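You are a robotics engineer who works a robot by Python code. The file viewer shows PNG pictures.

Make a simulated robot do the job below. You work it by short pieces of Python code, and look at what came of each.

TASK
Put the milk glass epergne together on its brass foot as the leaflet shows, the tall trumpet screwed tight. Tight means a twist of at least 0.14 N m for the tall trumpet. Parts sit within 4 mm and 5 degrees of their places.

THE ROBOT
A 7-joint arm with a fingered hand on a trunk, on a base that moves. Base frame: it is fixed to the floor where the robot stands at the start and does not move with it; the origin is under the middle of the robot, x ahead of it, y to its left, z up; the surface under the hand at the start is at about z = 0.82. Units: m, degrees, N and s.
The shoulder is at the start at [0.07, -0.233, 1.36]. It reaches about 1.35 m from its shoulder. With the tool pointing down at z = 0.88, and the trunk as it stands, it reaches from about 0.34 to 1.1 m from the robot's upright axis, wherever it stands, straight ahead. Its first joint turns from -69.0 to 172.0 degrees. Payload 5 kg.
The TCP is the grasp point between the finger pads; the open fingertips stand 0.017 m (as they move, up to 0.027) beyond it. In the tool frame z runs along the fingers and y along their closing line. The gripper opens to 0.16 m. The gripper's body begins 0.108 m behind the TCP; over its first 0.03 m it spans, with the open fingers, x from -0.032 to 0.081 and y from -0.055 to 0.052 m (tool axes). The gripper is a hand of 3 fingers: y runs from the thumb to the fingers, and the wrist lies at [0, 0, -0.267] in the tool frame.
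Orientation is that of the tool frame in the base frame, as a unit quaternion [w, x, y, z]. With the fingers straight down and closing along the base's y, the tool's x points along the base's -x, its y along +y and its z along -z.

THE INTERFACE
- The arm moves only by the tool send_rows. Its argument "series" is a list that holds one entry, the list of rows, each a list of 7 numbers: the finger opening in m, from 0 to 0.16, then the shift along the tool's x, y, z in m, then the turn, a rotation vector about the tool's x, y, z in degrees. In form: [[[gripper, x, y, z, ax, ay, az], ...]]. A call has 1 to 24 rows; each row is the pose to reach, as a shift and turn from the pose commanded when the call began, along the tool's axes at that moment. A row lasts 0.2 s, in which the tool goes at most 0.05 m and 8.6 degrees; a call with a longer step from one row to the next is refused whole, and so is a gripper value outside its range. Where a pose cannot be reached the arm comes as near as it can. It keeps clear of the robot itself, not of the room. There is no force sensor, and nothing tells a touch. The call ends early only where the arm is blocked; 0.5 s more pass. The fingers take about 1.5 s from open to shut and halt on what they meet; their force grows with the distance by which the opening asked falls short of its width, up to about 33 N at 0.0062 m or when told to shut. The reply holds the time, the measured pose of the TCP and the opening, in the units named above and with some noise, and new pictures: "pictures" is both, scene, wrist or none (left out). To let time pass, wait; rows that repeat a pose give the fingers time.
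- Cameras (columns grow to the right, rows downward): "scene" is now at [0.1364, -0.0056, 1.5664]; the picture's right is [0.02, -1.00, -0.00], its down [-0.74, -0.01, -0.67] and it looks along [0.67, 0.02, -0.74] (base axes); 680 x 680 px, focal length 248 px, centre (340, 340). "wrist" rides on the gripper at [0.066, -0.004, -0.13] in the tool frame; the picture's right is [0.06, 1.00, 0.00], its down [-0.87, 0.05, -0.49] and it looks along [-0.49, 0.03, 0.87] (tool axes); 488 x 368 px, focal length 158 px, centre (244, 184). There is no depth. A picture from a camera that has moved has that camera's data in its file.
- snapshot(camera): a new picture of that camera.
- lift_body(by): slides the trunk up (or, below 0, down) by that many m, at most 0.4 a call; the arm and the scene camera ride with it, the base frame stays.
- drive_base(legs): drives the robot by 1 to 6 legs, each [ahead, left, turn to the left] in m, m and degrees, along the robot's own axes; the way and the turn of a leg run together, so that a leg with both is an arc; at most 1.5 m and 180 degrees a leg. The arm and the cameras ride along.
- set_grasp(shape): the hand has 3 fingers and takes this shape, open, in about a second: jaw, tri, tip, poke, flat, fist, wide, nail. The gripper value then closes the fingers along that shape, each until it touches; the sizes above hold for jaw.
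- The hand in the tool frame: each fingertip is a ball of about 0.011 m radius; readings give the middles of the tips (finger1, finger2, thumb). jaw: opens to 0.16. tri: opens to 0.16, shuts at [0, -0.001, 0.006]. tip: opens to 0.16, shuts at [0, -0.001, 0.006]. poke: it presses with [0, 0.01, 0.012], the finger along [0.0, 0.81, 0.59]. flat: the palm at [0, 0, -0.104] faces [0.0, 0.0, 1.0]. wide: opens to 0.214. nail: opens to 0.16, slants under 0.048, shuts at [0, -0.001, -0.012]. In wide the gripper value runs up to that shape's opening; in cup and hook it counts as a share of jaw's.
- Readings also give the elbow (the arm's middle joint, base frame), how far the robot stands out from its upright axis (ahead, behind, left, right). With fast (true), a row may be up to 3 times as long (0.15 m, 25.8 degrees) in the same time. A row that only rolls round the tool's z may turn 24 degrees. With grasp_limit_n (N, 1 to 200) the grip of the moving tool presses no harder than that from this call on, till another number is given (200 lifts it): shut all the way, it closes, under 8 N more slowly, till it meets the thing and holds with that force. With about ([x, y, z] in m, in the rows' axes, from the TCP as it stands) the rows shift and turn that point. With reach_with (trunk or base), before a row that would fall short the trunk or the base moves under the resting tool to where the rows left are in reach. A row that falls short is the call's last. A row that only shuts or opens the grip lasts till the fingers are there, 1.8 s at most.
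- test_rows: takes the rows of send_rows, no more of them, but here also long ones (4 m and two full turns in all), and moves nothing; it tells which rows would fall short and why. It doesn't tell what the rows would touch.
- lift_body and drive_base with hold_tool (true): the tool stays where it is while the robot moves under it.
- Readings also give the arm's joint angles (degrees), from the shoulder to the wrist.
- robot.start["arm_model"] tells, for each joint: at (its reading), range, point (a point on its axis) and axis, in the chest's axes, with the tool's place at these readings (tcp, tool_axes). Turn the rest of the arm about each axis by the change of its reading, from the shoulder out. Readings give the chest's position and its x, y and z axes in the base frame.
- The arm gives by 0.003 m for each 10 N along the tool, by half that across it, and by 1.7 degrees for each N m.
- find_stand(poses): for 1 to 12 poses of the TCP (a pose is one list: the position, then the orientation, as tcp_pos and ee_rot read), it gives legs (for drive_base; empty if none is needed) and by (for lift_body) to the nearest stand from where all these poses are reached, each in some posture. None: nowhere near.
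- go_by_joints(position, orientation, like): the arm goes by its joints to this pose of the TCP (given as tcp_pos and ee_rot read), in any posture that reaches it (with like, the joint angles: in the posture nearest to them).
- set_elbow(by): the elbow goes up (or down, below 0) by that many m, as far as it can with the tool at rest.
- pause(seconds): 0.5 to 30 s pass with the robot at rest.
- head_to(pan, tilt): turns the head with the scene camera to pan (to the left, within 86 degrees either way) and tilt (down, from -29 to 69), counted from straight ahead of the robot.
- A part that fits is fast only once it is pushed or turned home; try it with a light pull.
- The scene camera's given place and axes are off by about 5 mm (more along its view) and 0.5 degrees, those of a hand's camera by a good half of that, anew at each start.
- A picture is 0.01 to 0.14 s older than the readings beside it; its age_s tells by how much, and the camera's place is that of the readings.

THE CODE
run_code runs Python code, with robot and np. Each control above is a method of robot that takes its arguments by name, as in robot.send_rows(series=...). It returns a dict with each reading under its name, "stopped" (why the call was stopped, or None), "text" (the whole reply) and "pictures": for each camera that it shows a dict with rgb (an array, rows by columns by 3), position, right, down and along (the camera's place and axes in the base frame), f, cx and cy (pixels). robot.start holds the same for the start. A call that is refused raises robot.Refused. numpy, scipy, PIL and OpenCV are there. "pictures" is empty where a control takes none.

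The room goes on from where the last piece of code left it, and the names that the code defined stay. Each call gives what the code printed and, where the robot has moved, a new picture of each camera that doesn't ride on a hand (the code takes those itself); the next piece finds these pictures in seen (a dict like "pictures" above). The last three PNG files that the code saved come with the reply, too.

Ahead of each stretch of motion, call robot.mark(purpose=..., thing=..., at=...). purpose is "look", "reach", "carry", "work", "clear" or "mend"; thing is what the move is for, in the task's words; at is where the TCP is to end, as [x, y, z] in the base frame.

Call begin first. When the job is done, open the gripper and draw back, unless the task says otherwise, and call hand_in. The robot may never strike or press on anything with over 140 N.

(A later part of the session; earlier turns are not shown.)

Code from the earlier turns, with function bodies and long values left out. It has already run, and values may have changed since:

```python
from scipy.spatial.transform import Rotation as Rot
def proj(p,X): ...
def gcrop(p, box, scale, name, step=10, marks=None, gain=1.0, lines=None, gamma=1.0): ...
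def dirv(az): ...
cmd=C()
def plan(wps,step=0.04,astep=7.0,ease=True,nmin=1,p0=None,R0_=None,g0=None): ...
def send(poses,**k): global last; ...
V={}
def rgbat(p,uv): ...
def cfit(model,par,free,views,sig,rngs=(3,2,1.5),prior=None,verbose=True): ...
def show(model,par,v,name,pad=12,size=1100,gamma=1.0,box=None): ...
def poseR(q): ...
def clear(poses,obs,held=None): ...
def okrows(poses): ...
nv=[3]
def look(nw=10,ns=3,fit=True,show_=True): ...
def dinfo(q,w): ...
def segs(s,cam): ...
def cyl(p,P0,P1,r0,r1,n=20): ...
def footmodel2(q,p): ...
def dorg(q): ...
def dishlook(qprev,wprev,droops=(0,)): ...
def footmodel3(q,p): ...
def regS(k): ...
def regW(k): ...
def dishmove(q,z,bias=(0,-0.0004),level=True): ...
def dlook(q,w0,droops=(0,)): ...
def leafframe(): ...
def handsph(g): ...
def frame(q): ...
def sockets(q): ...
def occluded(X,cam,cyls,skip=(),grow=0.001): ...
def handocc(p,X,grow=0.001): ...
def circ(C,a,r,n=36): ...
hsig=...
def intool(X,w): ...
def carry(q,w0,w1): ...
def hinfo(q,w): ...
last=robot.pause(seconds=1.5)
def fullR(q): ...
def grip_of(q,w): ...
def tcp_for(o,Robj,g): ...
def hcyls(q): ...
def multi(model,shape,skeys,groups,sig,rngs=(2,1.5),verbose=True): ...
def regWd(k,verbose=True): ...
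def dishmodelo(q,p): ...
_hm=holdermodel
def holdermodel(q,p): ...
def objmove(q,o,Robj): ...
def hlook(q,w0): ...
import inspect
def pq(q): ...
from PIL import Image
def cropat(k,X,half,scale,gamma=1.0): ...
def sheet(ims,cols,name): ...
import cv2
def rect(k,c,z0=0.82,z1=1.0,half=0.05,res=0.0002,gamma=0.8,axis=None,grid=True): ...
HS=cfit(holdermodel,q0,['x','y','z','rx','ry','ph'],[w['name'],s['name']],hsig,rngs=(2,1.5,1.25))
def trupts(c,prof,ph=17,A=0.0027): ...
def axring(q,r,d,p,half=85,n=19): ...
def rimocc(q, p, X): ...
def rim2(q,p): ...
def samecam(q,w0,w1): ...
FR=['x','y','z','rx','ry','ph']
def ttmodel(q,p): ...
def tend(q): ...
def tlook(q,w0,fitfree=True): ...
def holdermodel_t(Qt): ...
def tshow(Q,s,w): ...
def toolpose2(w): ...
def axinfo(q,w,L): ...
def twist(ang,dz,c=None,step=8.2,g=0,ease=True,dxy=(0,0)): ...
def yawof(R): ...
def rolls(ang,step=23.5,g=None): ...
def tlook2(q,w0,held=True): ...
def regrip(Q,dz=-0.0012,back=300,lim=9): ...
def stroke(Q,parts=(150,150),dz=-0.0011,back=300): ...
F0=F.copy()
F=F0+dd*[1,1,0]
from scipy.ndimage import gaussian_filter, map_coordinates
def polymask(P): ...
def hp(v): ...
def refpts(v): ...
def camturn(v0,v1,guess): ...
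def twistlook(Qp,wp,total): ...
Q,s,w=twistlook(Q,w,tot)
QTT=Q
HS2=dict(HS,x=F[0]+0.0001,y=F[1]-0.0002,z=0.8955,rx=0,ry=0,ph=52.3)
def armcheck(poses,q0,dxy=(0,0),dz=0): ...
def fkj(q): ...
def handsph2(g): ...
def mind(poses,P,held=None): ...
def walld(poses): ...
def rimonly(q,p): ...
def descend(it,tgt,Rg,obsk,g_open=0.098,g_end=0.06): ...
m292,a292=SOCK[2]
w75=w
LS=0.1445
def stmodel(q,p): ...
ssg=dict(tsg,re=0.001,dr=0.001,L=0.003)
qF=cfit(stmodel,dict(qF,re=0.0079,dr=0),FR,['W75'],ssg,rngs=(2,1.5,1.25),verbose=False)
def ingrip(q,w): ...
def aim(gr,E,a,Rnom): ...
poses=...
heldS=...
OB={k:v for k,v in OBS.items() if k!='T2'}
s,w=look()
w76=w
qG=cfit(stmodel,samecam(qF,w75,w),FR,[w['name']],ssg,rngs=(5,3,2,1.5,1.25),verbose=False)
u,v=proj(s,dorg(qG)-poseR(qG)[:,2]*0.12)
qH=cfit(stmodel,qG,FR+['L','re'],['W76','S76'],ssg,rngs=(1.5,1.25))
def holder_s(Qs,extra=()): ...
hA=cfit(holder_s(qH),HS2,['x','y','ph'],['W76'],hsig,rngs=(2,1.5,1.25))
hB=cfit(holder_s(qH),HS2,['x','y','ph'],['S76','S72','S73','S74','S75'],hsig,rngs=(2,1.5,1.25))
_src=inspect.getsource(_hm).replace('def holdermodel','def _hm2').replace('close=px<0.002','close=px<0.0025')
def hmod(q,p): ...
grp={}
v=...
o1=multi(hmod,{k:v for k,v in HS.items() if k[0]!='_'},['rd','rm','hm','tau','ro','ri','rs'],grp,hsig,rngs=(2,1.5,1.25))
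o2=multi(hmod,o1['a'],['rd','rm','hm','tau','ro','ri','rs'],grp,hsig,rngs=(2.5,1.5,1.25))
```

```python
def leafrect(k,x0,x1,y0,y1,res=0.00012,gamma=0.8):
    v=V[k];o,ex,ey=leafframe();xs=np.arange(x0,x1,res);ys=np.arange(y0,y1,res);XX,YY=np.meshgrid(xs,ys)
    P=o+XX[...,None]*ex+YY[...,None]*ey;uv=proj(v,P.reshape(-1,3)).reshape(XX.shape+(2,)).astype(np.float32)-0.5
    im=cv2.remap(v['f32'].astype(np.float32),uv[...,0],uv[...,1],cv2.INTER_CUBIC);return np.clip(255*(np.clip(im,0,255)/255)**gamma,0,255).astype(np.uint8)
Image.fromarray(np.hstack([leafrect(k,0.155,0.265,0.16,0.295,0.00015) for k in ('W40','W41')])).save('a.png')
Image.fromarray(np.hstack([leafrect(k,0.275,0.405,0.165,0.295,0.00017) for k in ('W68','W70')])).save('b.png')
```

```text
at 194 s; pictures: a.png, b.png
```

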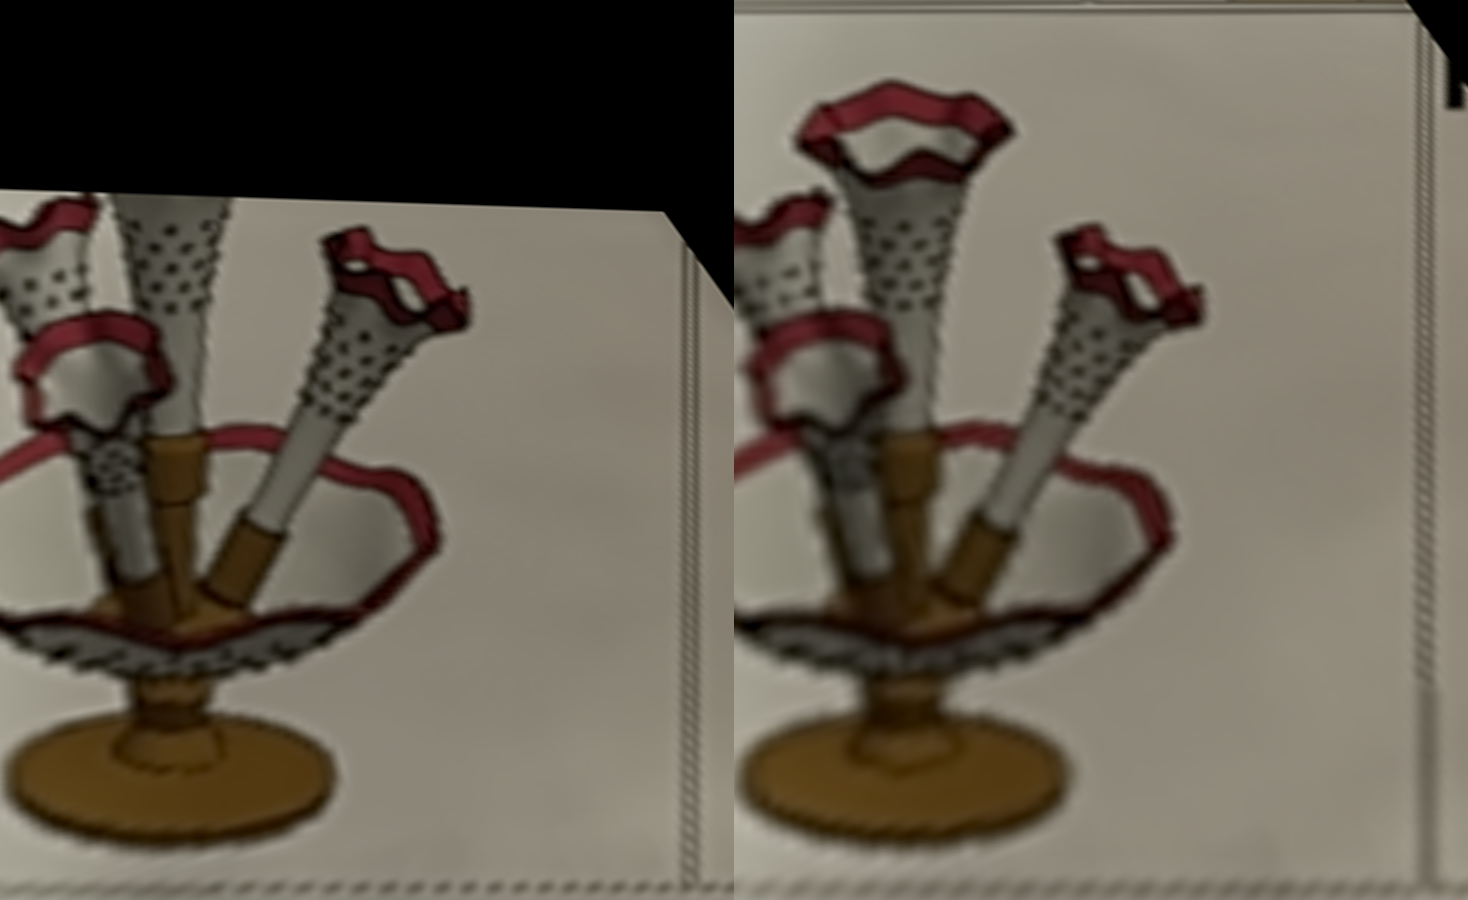

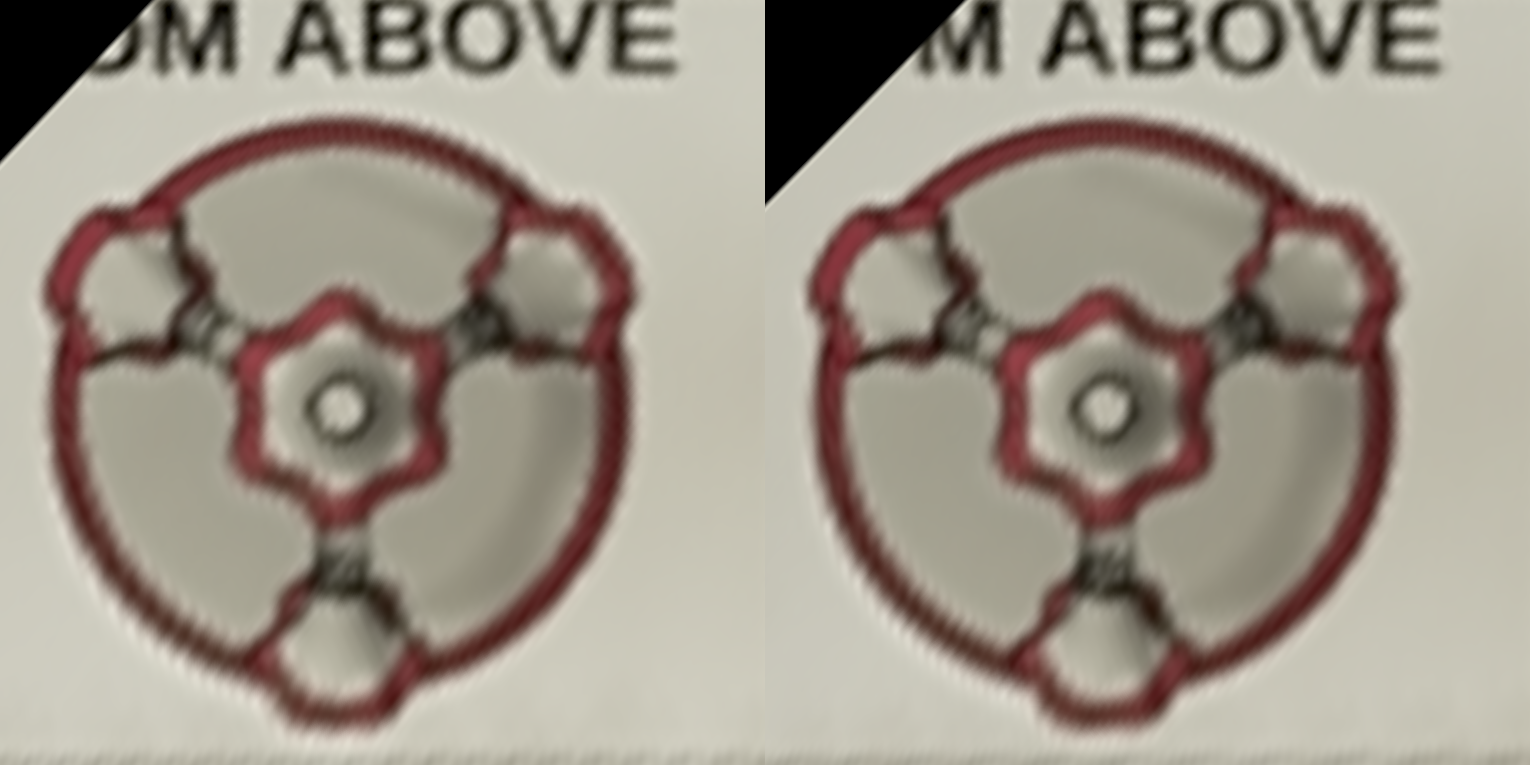

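```python
HSH=dict({k:v for k,v in o1['a'].items()},tau=28.5)
HS3=dict(HSH,x=F[0],y=F[1]-0.0002,ph=51.8)
SOCK=sockets(HS3)
def sframe(k):
    m,a=SOCK[k];az=HS3['ph']+120*k;v=dirv(az+90);u=np.cross(v,a);return m,np.array([u,v,a]).T   # u outward-down, v tangential, a axis
def mouthmodel(k,Qs):
    m0,B=sframe(k);a=B[:,2];z=poseR(Qs)[:,2];cy=[(dorg(Qs)-z*Qs['L'],dorg(Qs)-z*0.03,0.0082)]
    def mod(q,p):
        m=m0+B@np.array([q['u'],q['v'],q['s']]);px=np.linalg.norm(p['position']-m)/p['f'];X=circ(m,a,q['ri']-px*0.15,40)
        ok=lambda X:~rimocc(Qs,p,X)&~occluded(X,p['position'],cy,grow=px*1.0)&~handocc(p,X,px*0.8)
        X2=circ(m,a,q['ro']+px*0.15,40)
        return [('i',X,circ(m,a,0.004,40),'gray',-1,10,lambda p,e,nr:ok(X)),('o',X2,circ(m,a,0.004,40),'gray',1,14,lambda p,e,nr:ok(X2)&(rgbat(p,e-2*nr).mean(1)<110))]
    return mod
msg=dict(u=0.003,v=0.003,s=0.001,ri=0.0003,ro=0.0005)
def relto(k,Qs,w,verbose=True,M0=None):
    m0,B=sframe(k);mod=mouthmodel(k,Qs)
    try:
        M=cfit(mod,dict(M0 or dict(u=0,v=0,s=0),ri=0.0085,ro=0.0113),['u','v','s'],[w['name']],msg,rngs=(2,1.5,1.25),prior={'s':(0,0.0005)},verbose=verbose)
    except Exception as e:
        print('no mouth',e);M=dict(M0 or dict(u=0,v=0,s=0),ri=0.0085,ro=0.0113)
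    m=m0+B@np.array([M['u'],M['v'],M['s']]);z=poseR(Qs)[:,2];e=(dorg(Qs)-z*Qs['L']-m)@B;zl=z@B
    print(' end rel mouth (u,v,s) mm',np.round(e*1000,1),'axis lean u,v deg',np.round(np.degrees(zl[:2]),2),'axis at mouth',np.round((e-zl*e[2]/zl[2])[:2]*1000,1),'mouth shift',np.round([M['u']*1000,M['v']*1000,M['s']*1000],1))
    return M,m,e,zl,mod
qH=cfit(stmodel,dict(qH,L=0.143,re=0.008),FR,['W76'],ssg,rngs=(1.5,1.25),verbose=False);axinfo(qH,w76,qH['L'])
M,m,e,zl,mod=relto(2,qH,w76)
def stemmove(Qs,E,a):
    z=poseR(Qs)[:,2];ax=np.cross(z,a);Rr=Rot.from_rotvec(ax/np.linalg.norm(ax)*np.arcsin(np.linalg.norm(ax))).as_matrix()
    end=dorg(Qs)-z*Qs['L'];t=cmd.p-OFFc
    return E+Rr@(t-end)+OFFc,Rr@cmd.R
OFFc=cmd.p-toolpose2(w76)[0];print(OFFc)
m0,B=sframe(2)
p,R=stemmove(qH,m+B[:,2]*0.010,B[:,2])
poses=plan([(p+B[:,2]*0.025,R,0),(p,R,0)],step=0.018)
clear(poses,OB,heldS);print(okrows(poses),len(poses))
send(poses)
def slook(k,Qs,w0,M0=None,pics=True):
    global OFFc
    s,w=look(show_=False);regS(nv[0]);regWd(nv[0])
    q=cfit(stmodel,samecam(Qs,w0,w),FR,[w['name']],ssg,rngs=(3,2,1.5,1.25),verbose=False);axinfo(q,w,q['L']);print(' ',last['fingertips'])
    M,m,e,zl,mod=relto(k,q,w,M0=M0);OFFc=cmd.p-toolpose2(w)[0]
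    if pics:
        both=lambda q_,p:stmodel(q,p)[2:]+mod(M,p) if p['kind']=='W' else stmodel(q,p)[1:]+mod(M,p)
        u,v=proj(w,m);show(both,q,w['name'],'a.png',size=900,gamma=0.7,box=(int(u-22),int(v-18),int(u+22),int(v+26)))
        u,v=proj(s,m);show(both,q,s['name'],'b.png',size=800,gamma=0.7,box=(int(u-16),int(v-20),int(u+16),int(v+12)))
    return q,s,w,M,m,e,zl
qI,s,w77,M,m,e,zl=slook(2,qH,w76)
```

```text
rim in tool [  4.    4.2 -53. ] end in tool [ 2.5  0.3 89.9] spin in tool -114.1 tilt 26.98 11.3 ph 46.4 cost 33.4 n {'in': 60, 'out': 45, 'e': 15, 'sa': 7, 'sb': 11} | tcp(reg)-cmd [-0.7 -1.  -1.3]
u=0.0003(0.0003) v=-0.0003(0.0002) s=-0.0000(0.0005) cost 3.4
  W76/i:28 -0.20/0.15 W76/o:28 0.17/0.16
 end rel mouth (u,v,s) mm [10.4 -7.6 78.3] axis lean u,v deg [0.75 0.45] axis at mouth [ 9.4 -8.2] mouth shift [ 0.3 -0.3 -0. ]
[0.0007 0.001  0.0013]
{'T1': (0.408, 5), 'T3': (0.444, 5), 'TT': (0.023, 5), 'leaf': (0.218, 5), 'dish': (0.038, 5)}
OK 6
t 196.0 stopped None tcp [ 0.9644 -0.3436  1.0207] err mm [ 1.4 -2.1 -1.4] rot err [-0.15  0.2   0.37] w 0.0147 q [93.3, 35.6, -119.4, 83.9, -50.1, 30.6, -59.3] trunk [-0.927, 0.013]
views 77
regW 77 [-0.9 -1.   0.2] dish ph 42.1 n 118 26.3
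 rim in tool [  4.    4.2 -52.8] end in tool [ 2.6  0.4 90.2] spin in tool -114.2 tilt 26.44 10.91 ph 46.4 cost 39.5 n {'in': 61, 'out': 56, 'e': 15, 'sa': 6, 'sb': 11} | tcp(reg)-cmd [-0.2 -1.3 -0.4]
  [[0.0154, 0.0188, 0.0061], [-0.0155, 0.01, 0.005], [-0.0005, -0.0184, 0.0043]]
u=0.0007(0.0002) v=-0.0001(0.0002) s=-0.0000(0.0005) cost 2.7
  W77/i:16 0.10/0.15 W77/o:14 -0.11/0.28
 end rel mouth (u,v,s) mm [-0.6 -0.4 10.8] axis lean u,v deg [0.1 0.3] axis at mouth [-0.7 -0.5] mouth shift [ 0.7 -0.1 -0. ]
at 196 s; pictures: scene, a.png, b.png
```

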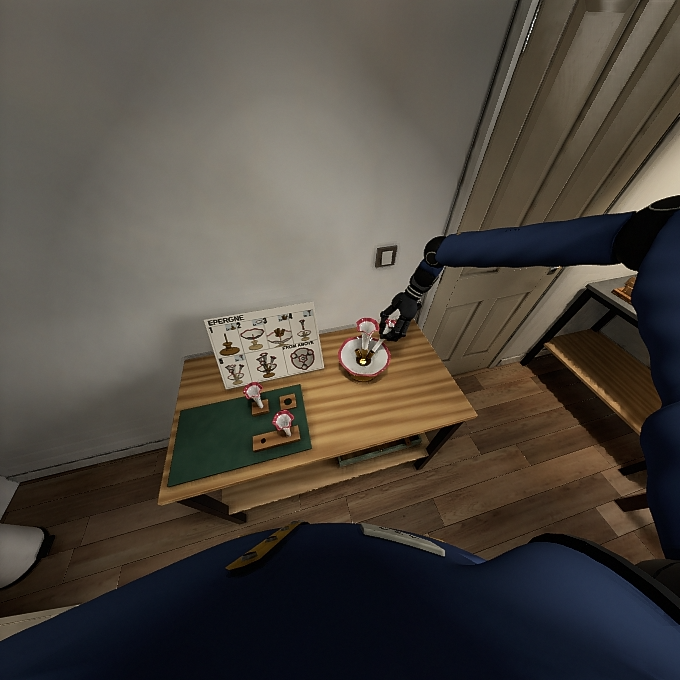

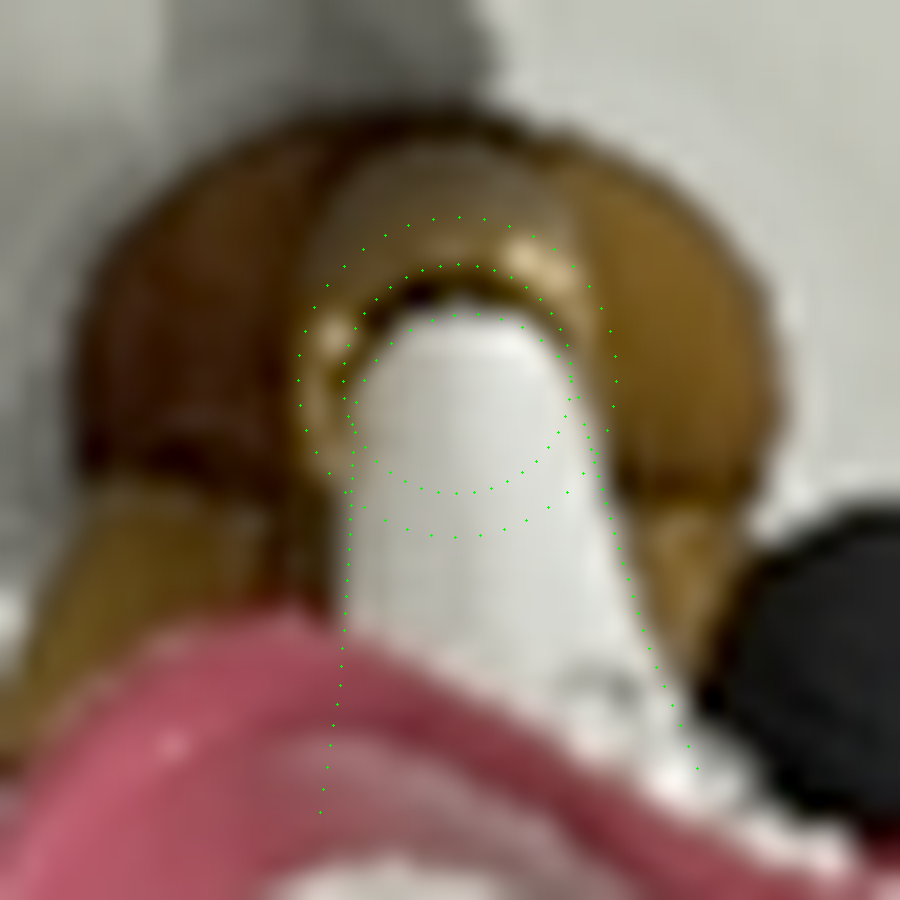

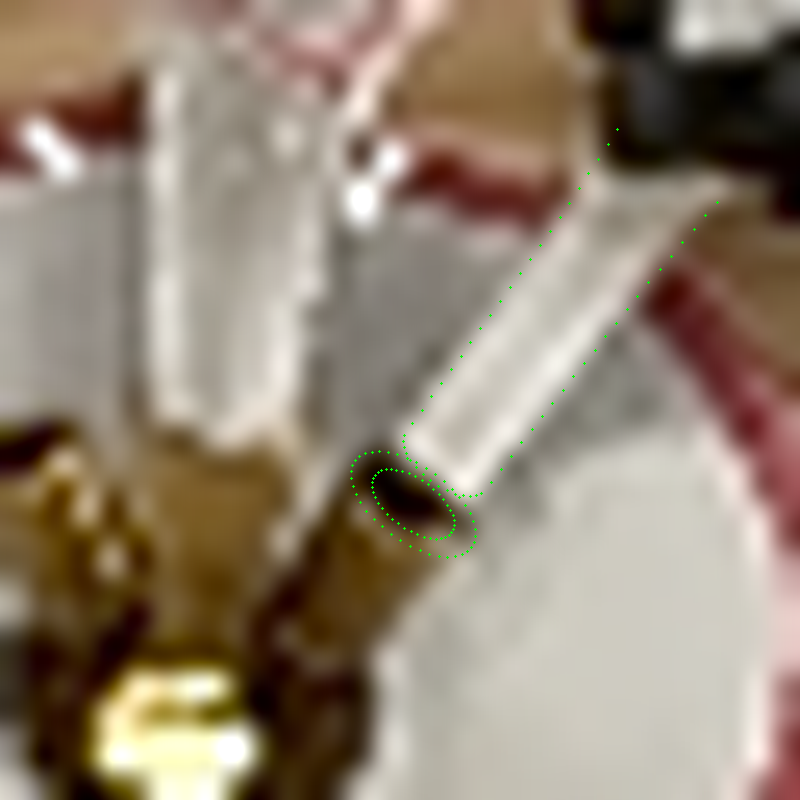

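```python
def scenecross(k,s,m,srng,name=None):
    m0,B=sframe(k);a=B[:,2];n=np.cross(a,m-s['position']);n/=np.linalg.norm(n)
    ts=np.arange(-0.024,0.0241,0.0005);out=[]
    for s0,s1 in srng:
        ss=np.linspace(s0,s1,9);P=m+ss[:,None,None]*a+ts[None,:,None]*n;uv=proj(s,P.reshape(-1,3)).reshape(9,-1,2)
        pr=np.stack([map_coordinates(s['f32'][...,c],[uv[...,1]-0.5,uv[...,0]-0.5],order=3).mean(0) for c in range(3)],1);out.append(pr)
    return ts,out,n@B
ts,out,nB=scenecross(2,s,m,[(-0.02,-0.008),(-0.001,0.002),(0.017,0.03),(0.03,0.045)]);print('n in socket frame',np.round(nB,2))
from PIL import ImageDraw
def plot(ts,curves,name):
    im=Image.new('RGB',(1000,600),'white');d=ImageDraw.Draw(im);X=lambda t:500+t*20000
    for t in np.arange(-0.024,0.0241,0.002): d.line([(X(t),0),(X(t),600)],fill=(225,225,225) if abs(t)>1e-6 else (0,0,0));d.text((X(t),2),'%d'%round(t*1000),fill=(0,0,0))
    for c,col in zip(curves,['red','black','blue','green','orange']): d.line([(X(t),590-2.2*y) for t,y in zip(ts,c)],fill=col,width=2)
    im.save(name)
plot(ts,[o[:,2] for o in out],'a.png')
for o in out:
    g=np.gradient(o[:,2]);L=ts<0;
    i=np.argmax(np.abs(g)*((ts<-0.005)&(ts>-0.014)));j=np.argmax(np.abs(g)*((ts>0.005)&(ts<0.014)));print(round(ts[i]*1000,1),round(ts[j]*1000,1),'mid',round((ts[i]+ts[j])*500,2))
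```

```text
n in socket frame [-0.63  0.78 -0.  ]
-9.5 11.5 mid 1.0
-11.0 11.5 mid 0.25
-7.5 9.0 mid 0.75
-7.5 8.5 mid 0.5
at 196 s; pictures: a.png
```

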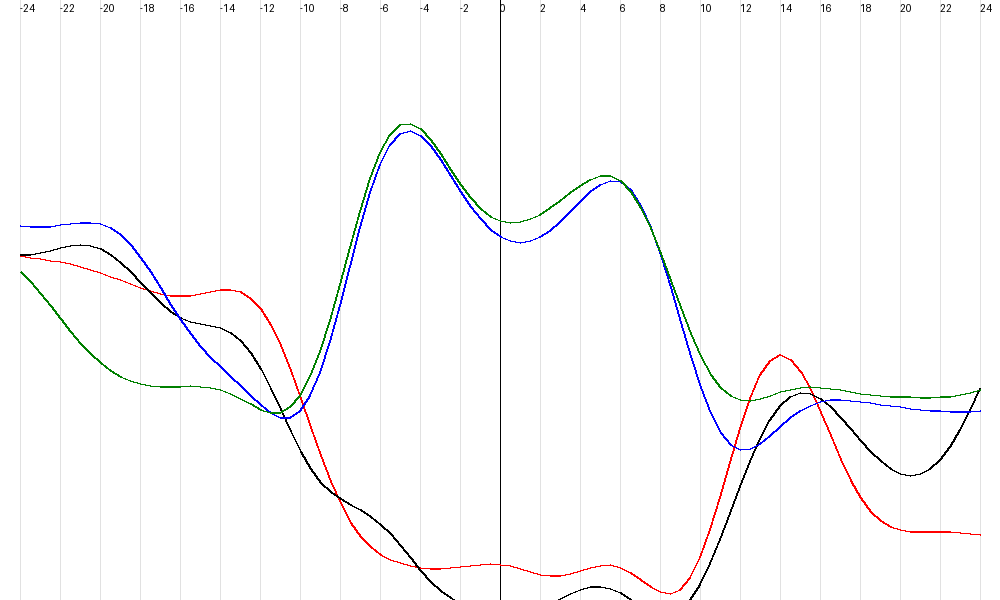

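```python
m0,B=sframe(2)
def slide(B,du,dv,ds,step=0.003,g=0.0,first=0.3):
    n=max(2,int(np.ceil(abs(ds)/step)));p0=cmd.p.copy()
    return [(p0+B@np.array([du*min(1,x/first),dv*min(1,x/first),ds*x]),cmd.R,g) for x in np.linspace(0,1,n+1)[1:]]
send(slide(B,0.0005,0.0004,-0.016))
qJ,s,w78,M,m,e,zl=slook(2,qI,w77,M0=M)
```

```text
t 197.7 stopped None tcp [ 0.9614 -0.3358  1.0069] err mm [ 0.7 -1.2 -0.9] rot err [-0.15  0.2   0.37] w 0.0147 q [92.2, 35.1, -119.3, 83.7, -49.5, 29.8, -59.1] trunk [-0.927, 0.013]
views 78
regW 78 [-0.2 -0.8  0.5] dish ph 41.9 n 119 29.2
 rim in tool [  4.1   4.3 -53.2] end in tool [ 1.   1.  89.8] spin in tool -114.3 tilt 27.02 11.22 ph 46.6 cost 27.6 n {'in': 60, 'out': 46, 'e': 13, 'sa': 5, 'sb': 9} | tcp(reg)-cmd [-1.2 -1.6 -0.2]
  [[0.0154, 0.0188, 0.0061], [-0.0155, 0.01, 0.005], [-0.0005, -0.0184, 0.0043]]
u=0.0036(0.0004) v=0.0009(0.0003) s=0.0000(0.0005) cost 4.3
  W78/i:7 0.17/0.18 W78/o:14 0.00/0.49
 end rel mouth (u,v,s) mm [-4.7 -2.4 -4.7] axis lean u,v deg [0.75 0.37] axis at mouth [-4.6 -2.4] mouth shift [3.6 0.9 0. ]
at 198 s; pictures: scene, a.png, b.png
```

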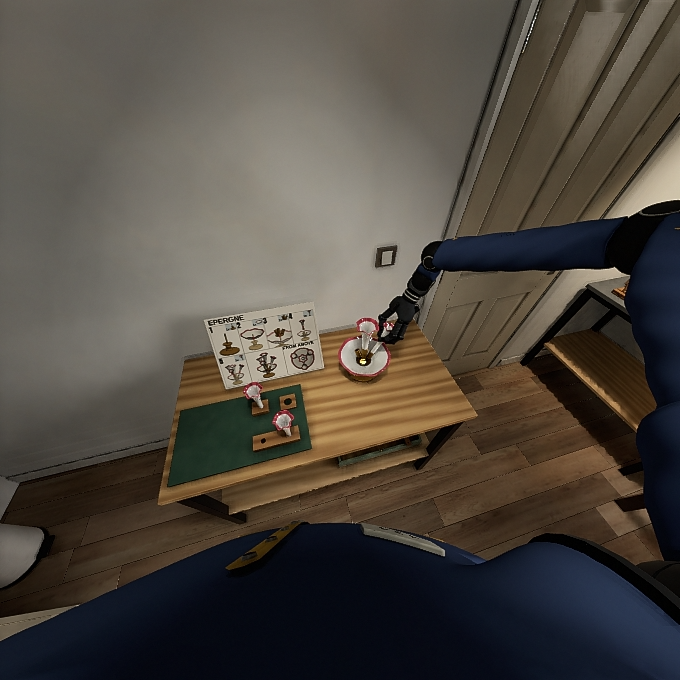

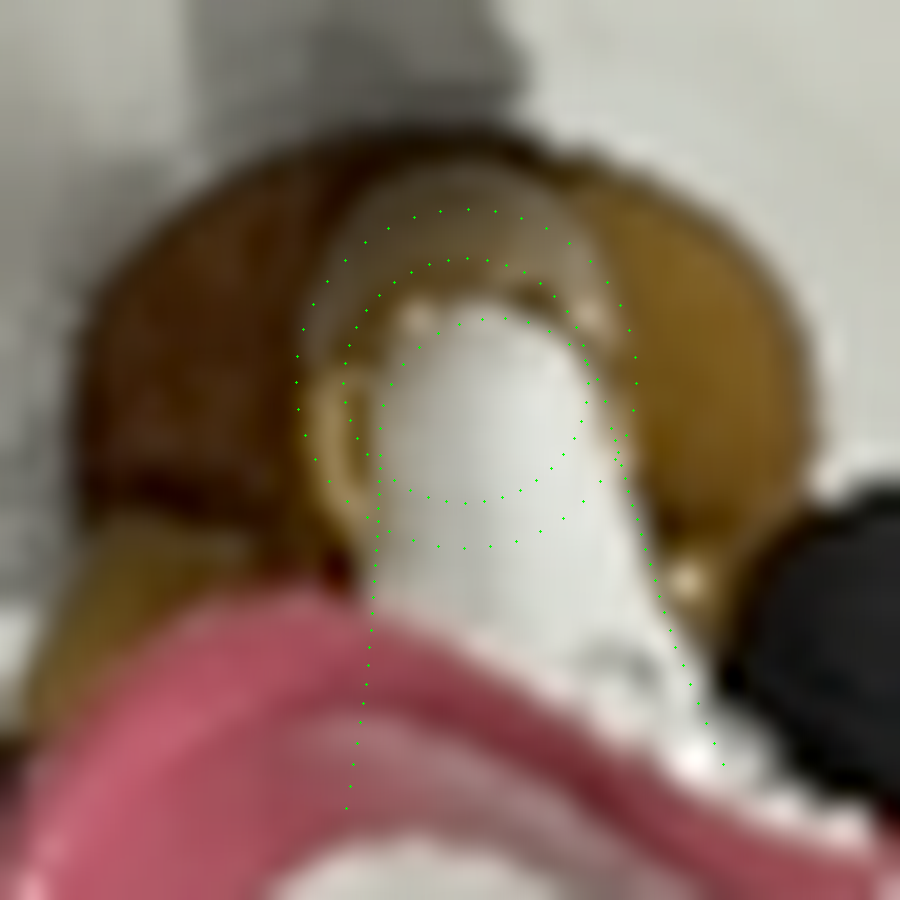

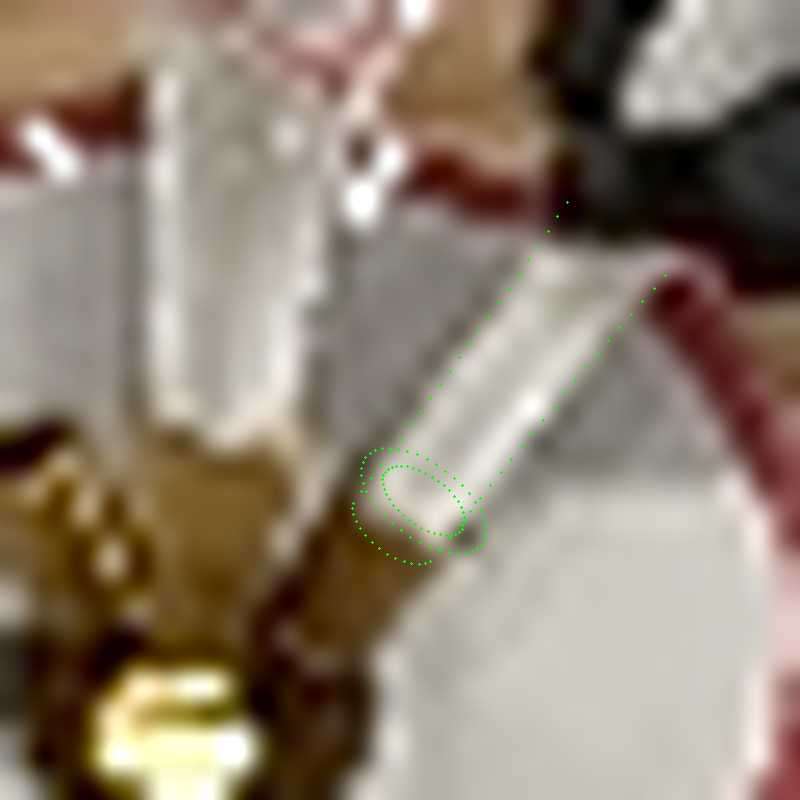

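```python
def ilook(k,Qs,w0,pics=True,held=True):
    s,w=look(show_=False);regS(nv[0]);regWd(nv[0]);m0,B=sframe(k)
    q0=dict(samecam(Qs,w0,w) if held else Qs);q0['hide']=(m0+B[:,2]*0.002,B[:,2])
    q=cfit(stmodel,q0,FR,[w['name']],ssg,rngs=(3,2,1.5,1.25),verbose=False);axinfo(q,w,q['L']);print(' ',last['fingertips'])
    z=poseR(q)[:,2];r=(dorg(q)-m0)@B
    print(' rim rel mouth',np.round(r*1000,1),'depth',round((q['L']-r[2])*1000,1),'lean',np.round(np.degrees((z@B)[:2]),2),'| tcp(reg)-cmd in socket axes',np.round((toolpose2(w)[0]-cmd.p)@B*1000,1),'reading',np.round((np.array(last['tcp_pos'])-cmd.p)@B*1000,1))
    if pics:
        u,v=proj(w,m0);gcrop(w,(int(u-25),int(v-20),int(u+25),int(v+30)),16,'a.png',step=0,gamma=0.7)
        u,v=proj(s,F+[0,0,0.98]);gcrop(s,(int(u-45),int(v-45),int(u+45),int(v+45)),10,'b.png',step=0,gamma=0.8)
    return q,s,w
send(slide(B,0,0,-0.015))
qK,s,w79=ilook(2,qI,w77)
```

```text
t 198.9 stopped None tcp [ 0.9587 -0.3287  0.9938] err mm [ 0.6 -0.7 -0.8] rot err [-0.17  0.21  0.28] w 0.0144 q [91.1, 34.6, -119.1, 83.4, -48.9, 29.0, -58.9] trunk [-0.927, 0.013]
views 79
regW 79 [-1.3 -1.8  0.6] dish ph 41.0 n 97 24.1
 rim in tool [  4.    4.7 -53. ] end in tool [ 0.9  1.  89.9] spin in tool -114.3 tilt 27.07 11.05 ph 46.5 cost 23.2 n {'in': 61, 'out': 41} | tcp(reg)-cmd [-1.4 -1.6 -0.9]
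  [[0.0154, 0.0188, 0.0061], [-0.0147, 0.0109, 0.0057], [-0.0005, -0.0184, 0.0043]]
 rim rel mouth [  0.9  -1.2 122.5] depth 20.5 lean [0.74 0.19] | tcp(reg)-cmd in socket axes [ 1.3 -1.9 -0.3] reading [ 1.2  0.3 -0.2]
at 199 s; pictures: scene, a.png, b.png
```

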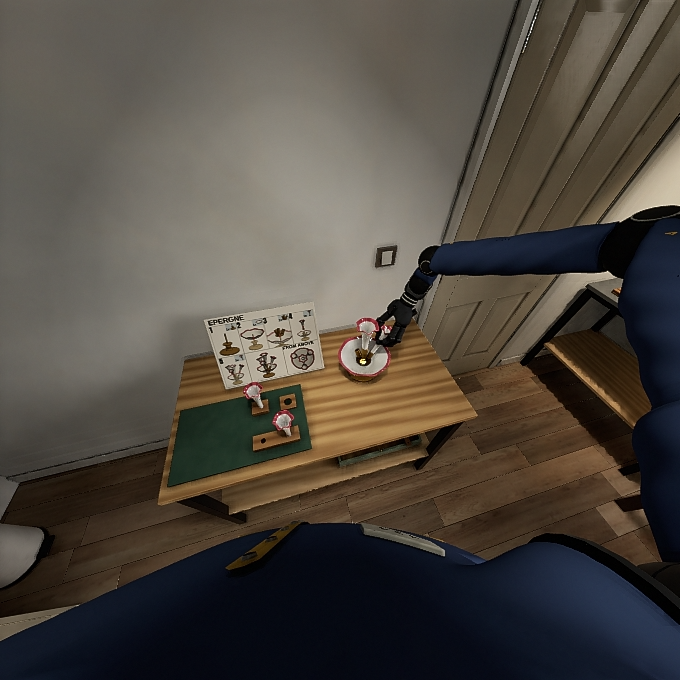

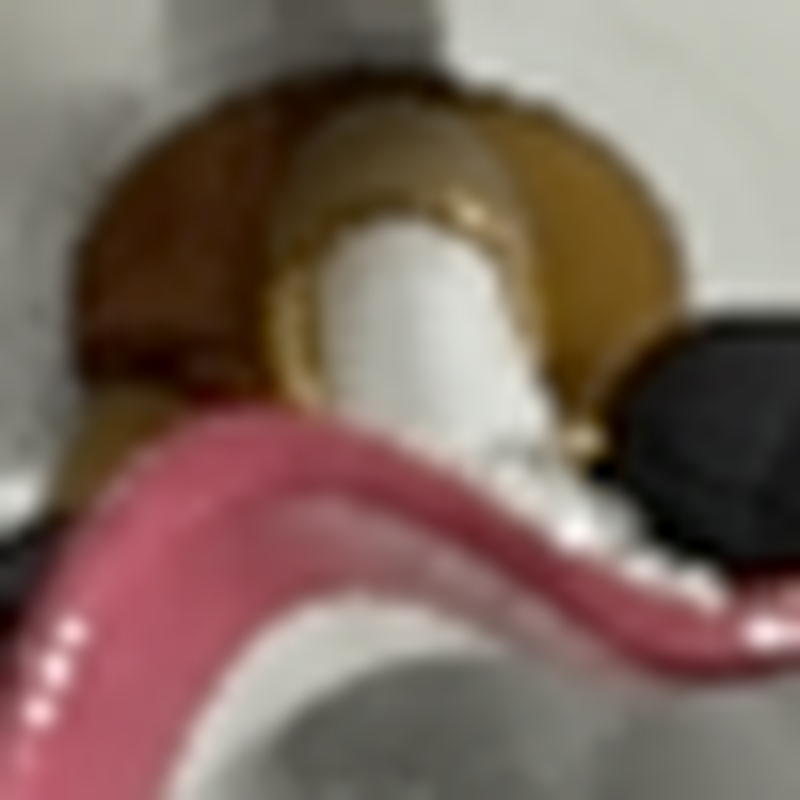

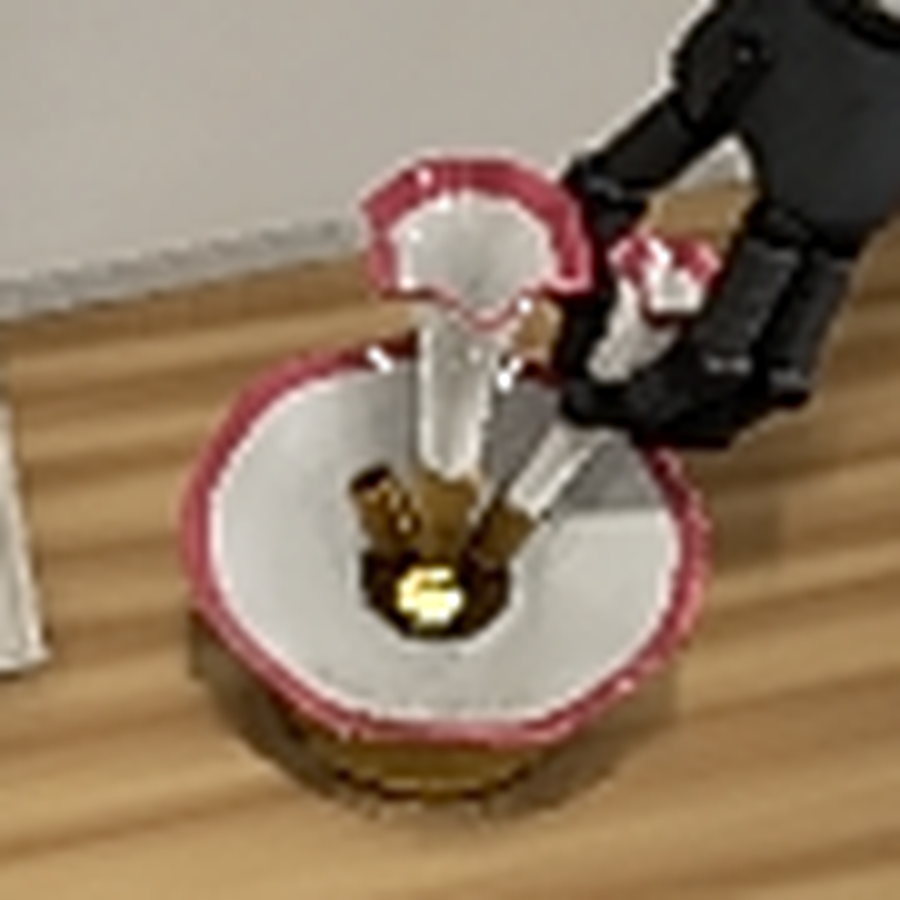

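```python
robot.mark(purpose='work',thing='side trumpet',at=list(np.round(cmd.p-B[:,2]*0.007,3)))
send(slide(B,0,0.0003,-0.007,step=0.0018))
qL,s,w80=ilook(2,qK,w79)
```

```text
t 200.0 stopped None tcp [ 0.9586 -0.3253  0.9866] err mm [ 1.5 -0.5 -1.8] rot err [-0.17  0.21  0.28] w 0.0144 q [90.5, 34.3, -119.0, 83.1, -48.6, 28.7, -58.9] trunk [-0.927, 0.013]
views 80
regW 80 [-0.6 -1.   1.3] dish ph 41.1 n 94 20.7
 rim in tool [  3.9   4.2 -53.1] end in tool [ 1.2  2.  89.9] spin in tool -114.5 tilt 26.69 11.7 ph 46.9 cost 26.2 n {'in': 63, 'out': 46} | tcp(reg)-cmd [-0.4 -1.2 -0.9]
  [[0.0154, 0.0188, 0.0061], [-0.0147, 0.0109, 0.0057], [-0.0005, -0.0184, 0.0043]]
 rim rel mouth [  0.8   0.8 115.6] depth 27.4 lean [0.63 0.91] | tcp(reg)-cmd in socket axes [ 1.2 -0.8 -0.3] reading [ 1.8  1.2 -1.1]
at 200 s; pictures: scene, a.png, b.png
```

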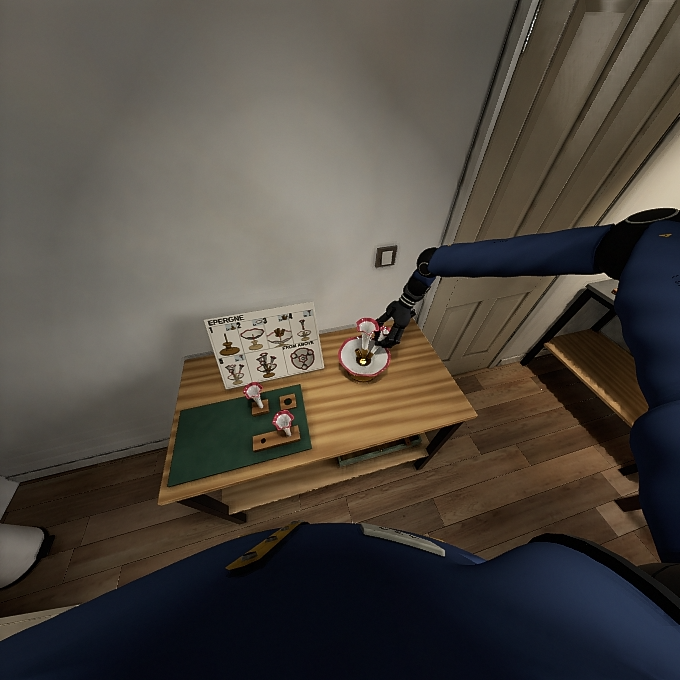

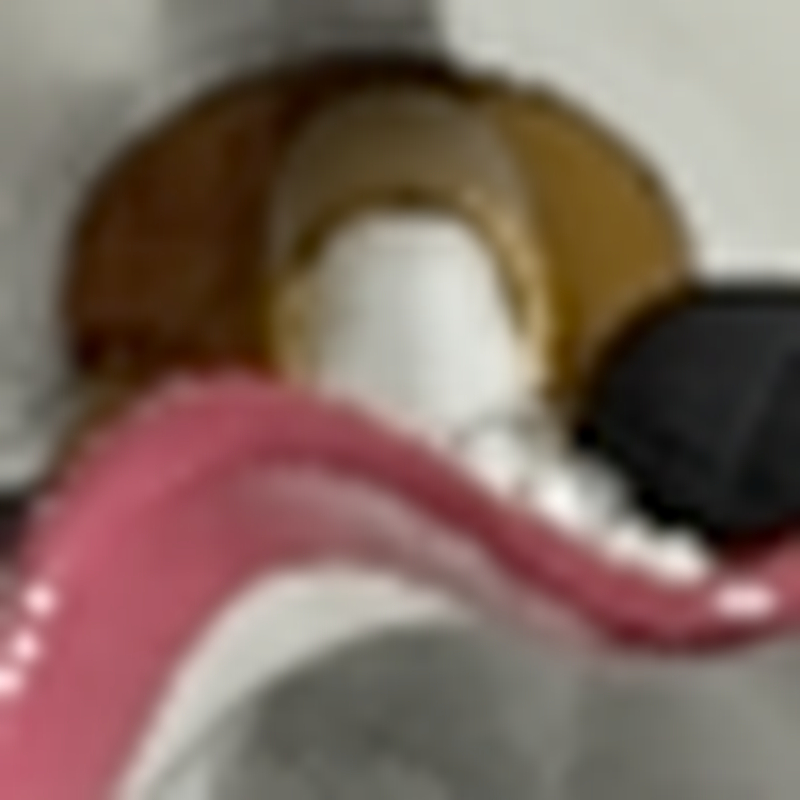

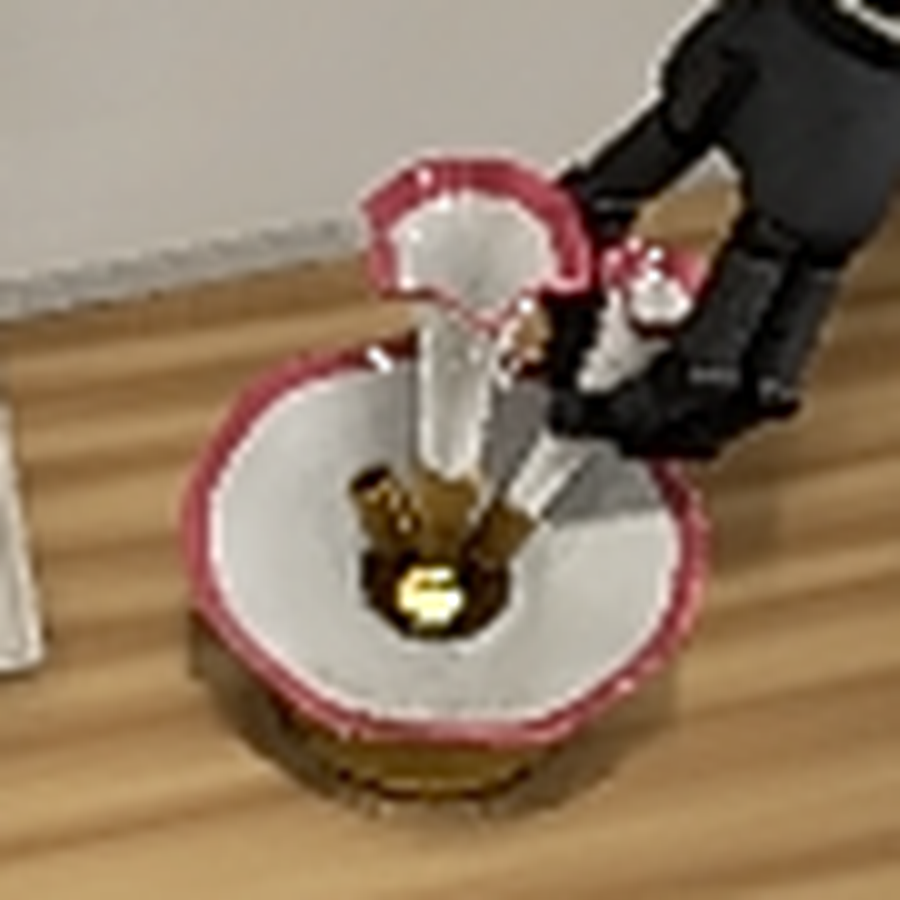

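```python
send(slide(B,0,0,-0.005,step=0.0017))
qM,s,w81=ilook(2,qL,w80)
```

```text
t 200.9 stopped None tcp [ 0.9581 -0.3252  0.9863] err mm [ 1.9 -2.6  2.3] rot err [-0.05  0.14  0.35] w 0.0148 q [90.3, 34.2, -119.0, 83.0, -48.5, 28.6, -58.9] trunk [-0.927, 0.013]
views 81
regW 81 [-0.3 -1.4  0.6] dish ph 41.1 n 96 22.8
 rim in tool [  4.2   4.1 -54. ] end in tool [ 1.   2.3 88.9] spin in tool -114.6 tilt 26.89 11.73 ph 46.9 cost 28.9 n {'in': 61, 'out': 49} | tcp(reg)-cmd [-0.3 -2.7  2. ]
  [[0.014, 0.0186, 0.0053], [-0.0146, 0.01, 0.0059], [-0.0005, -0.0184, 0.0043]]
 rim rel mouth [  1.    0.4 114.8] depth 28.2 lean [0.83 0.87] | tcp(reg)-cmd in socket axes [ 1.1 -1.2  2.9] reading [1.7 0.7 3.5]
at 201 s; pictures: scene, a.png, b.png
```

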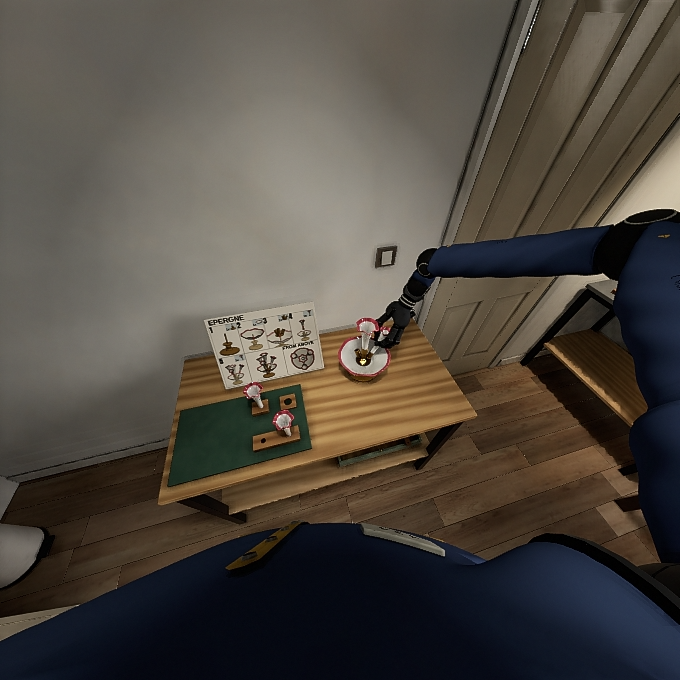

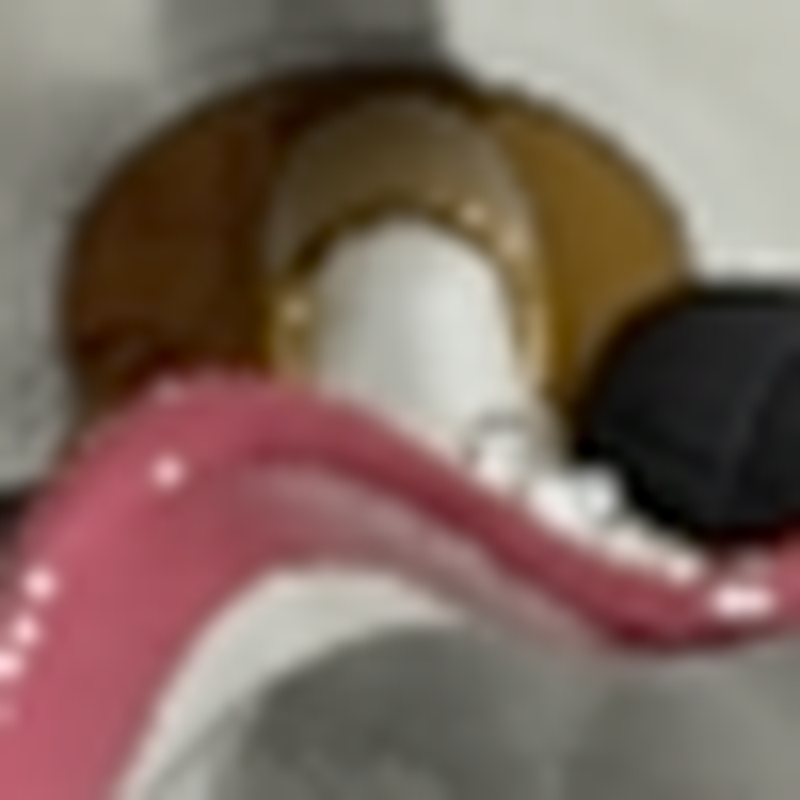

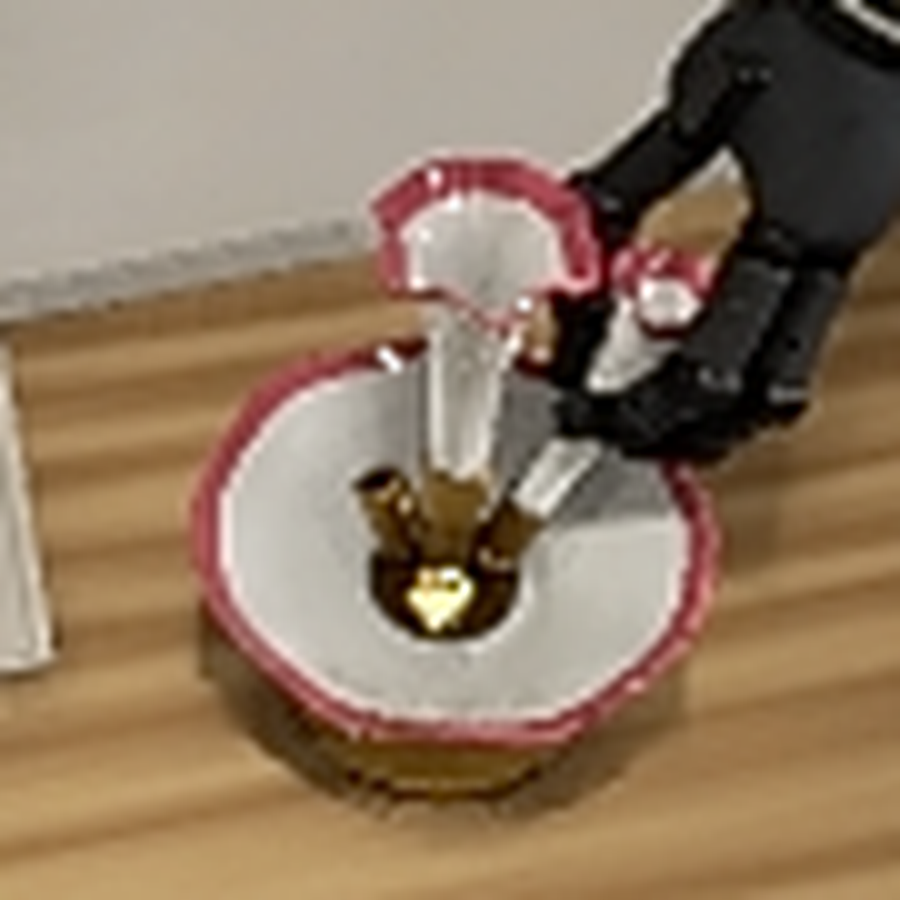

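```python
send(slide(B,0,0,0.0062,step=0.0021))
qN,s,w82=ilook(2,qM,w81)
```

```text
t 201.7 stopped None tcp [ 0.9575 -0.3261  0.9891] err mm [ 0.2 -0.8 -0.4] rot err [-0.08  0.15  0.25] w 0.0148 q [90.6, 34.4, -118.9, 83.2, -48.7, 28.7, -58.9] trunk [-0.927, 0.013]
views 82
regW 82 [-1.6 -0.7  1.5] dish ph 40.9 n 95 20.8
 rim in tool [  4.2   4.3 -53. ] end in tool [ 2.9 -3.4 89.8] spin in tool -114.6 tilt 27.14 9.29 ph 46.3 cost 34.7 n {'in': 62, 'out': 58} | tcp(reg)-cmd [-1.1 -1.5 -0.9]
  [[0.014, 0.0186, 0.0053], [-0.0146, 0.01, 0.0059], [-0.0005, -0.0184, 0.0043]]
 rim rel mouth [  1.2  -0.1 116.8] depth 26.2 lean [ 0.15 -1.39] | tcp(reg)-cmd in socket axes [ 1.3 -1.6 -0.3] reading [ 0.9 -0.1  0.1]
at 202 s; pictures: scene, a.png, b.png
```

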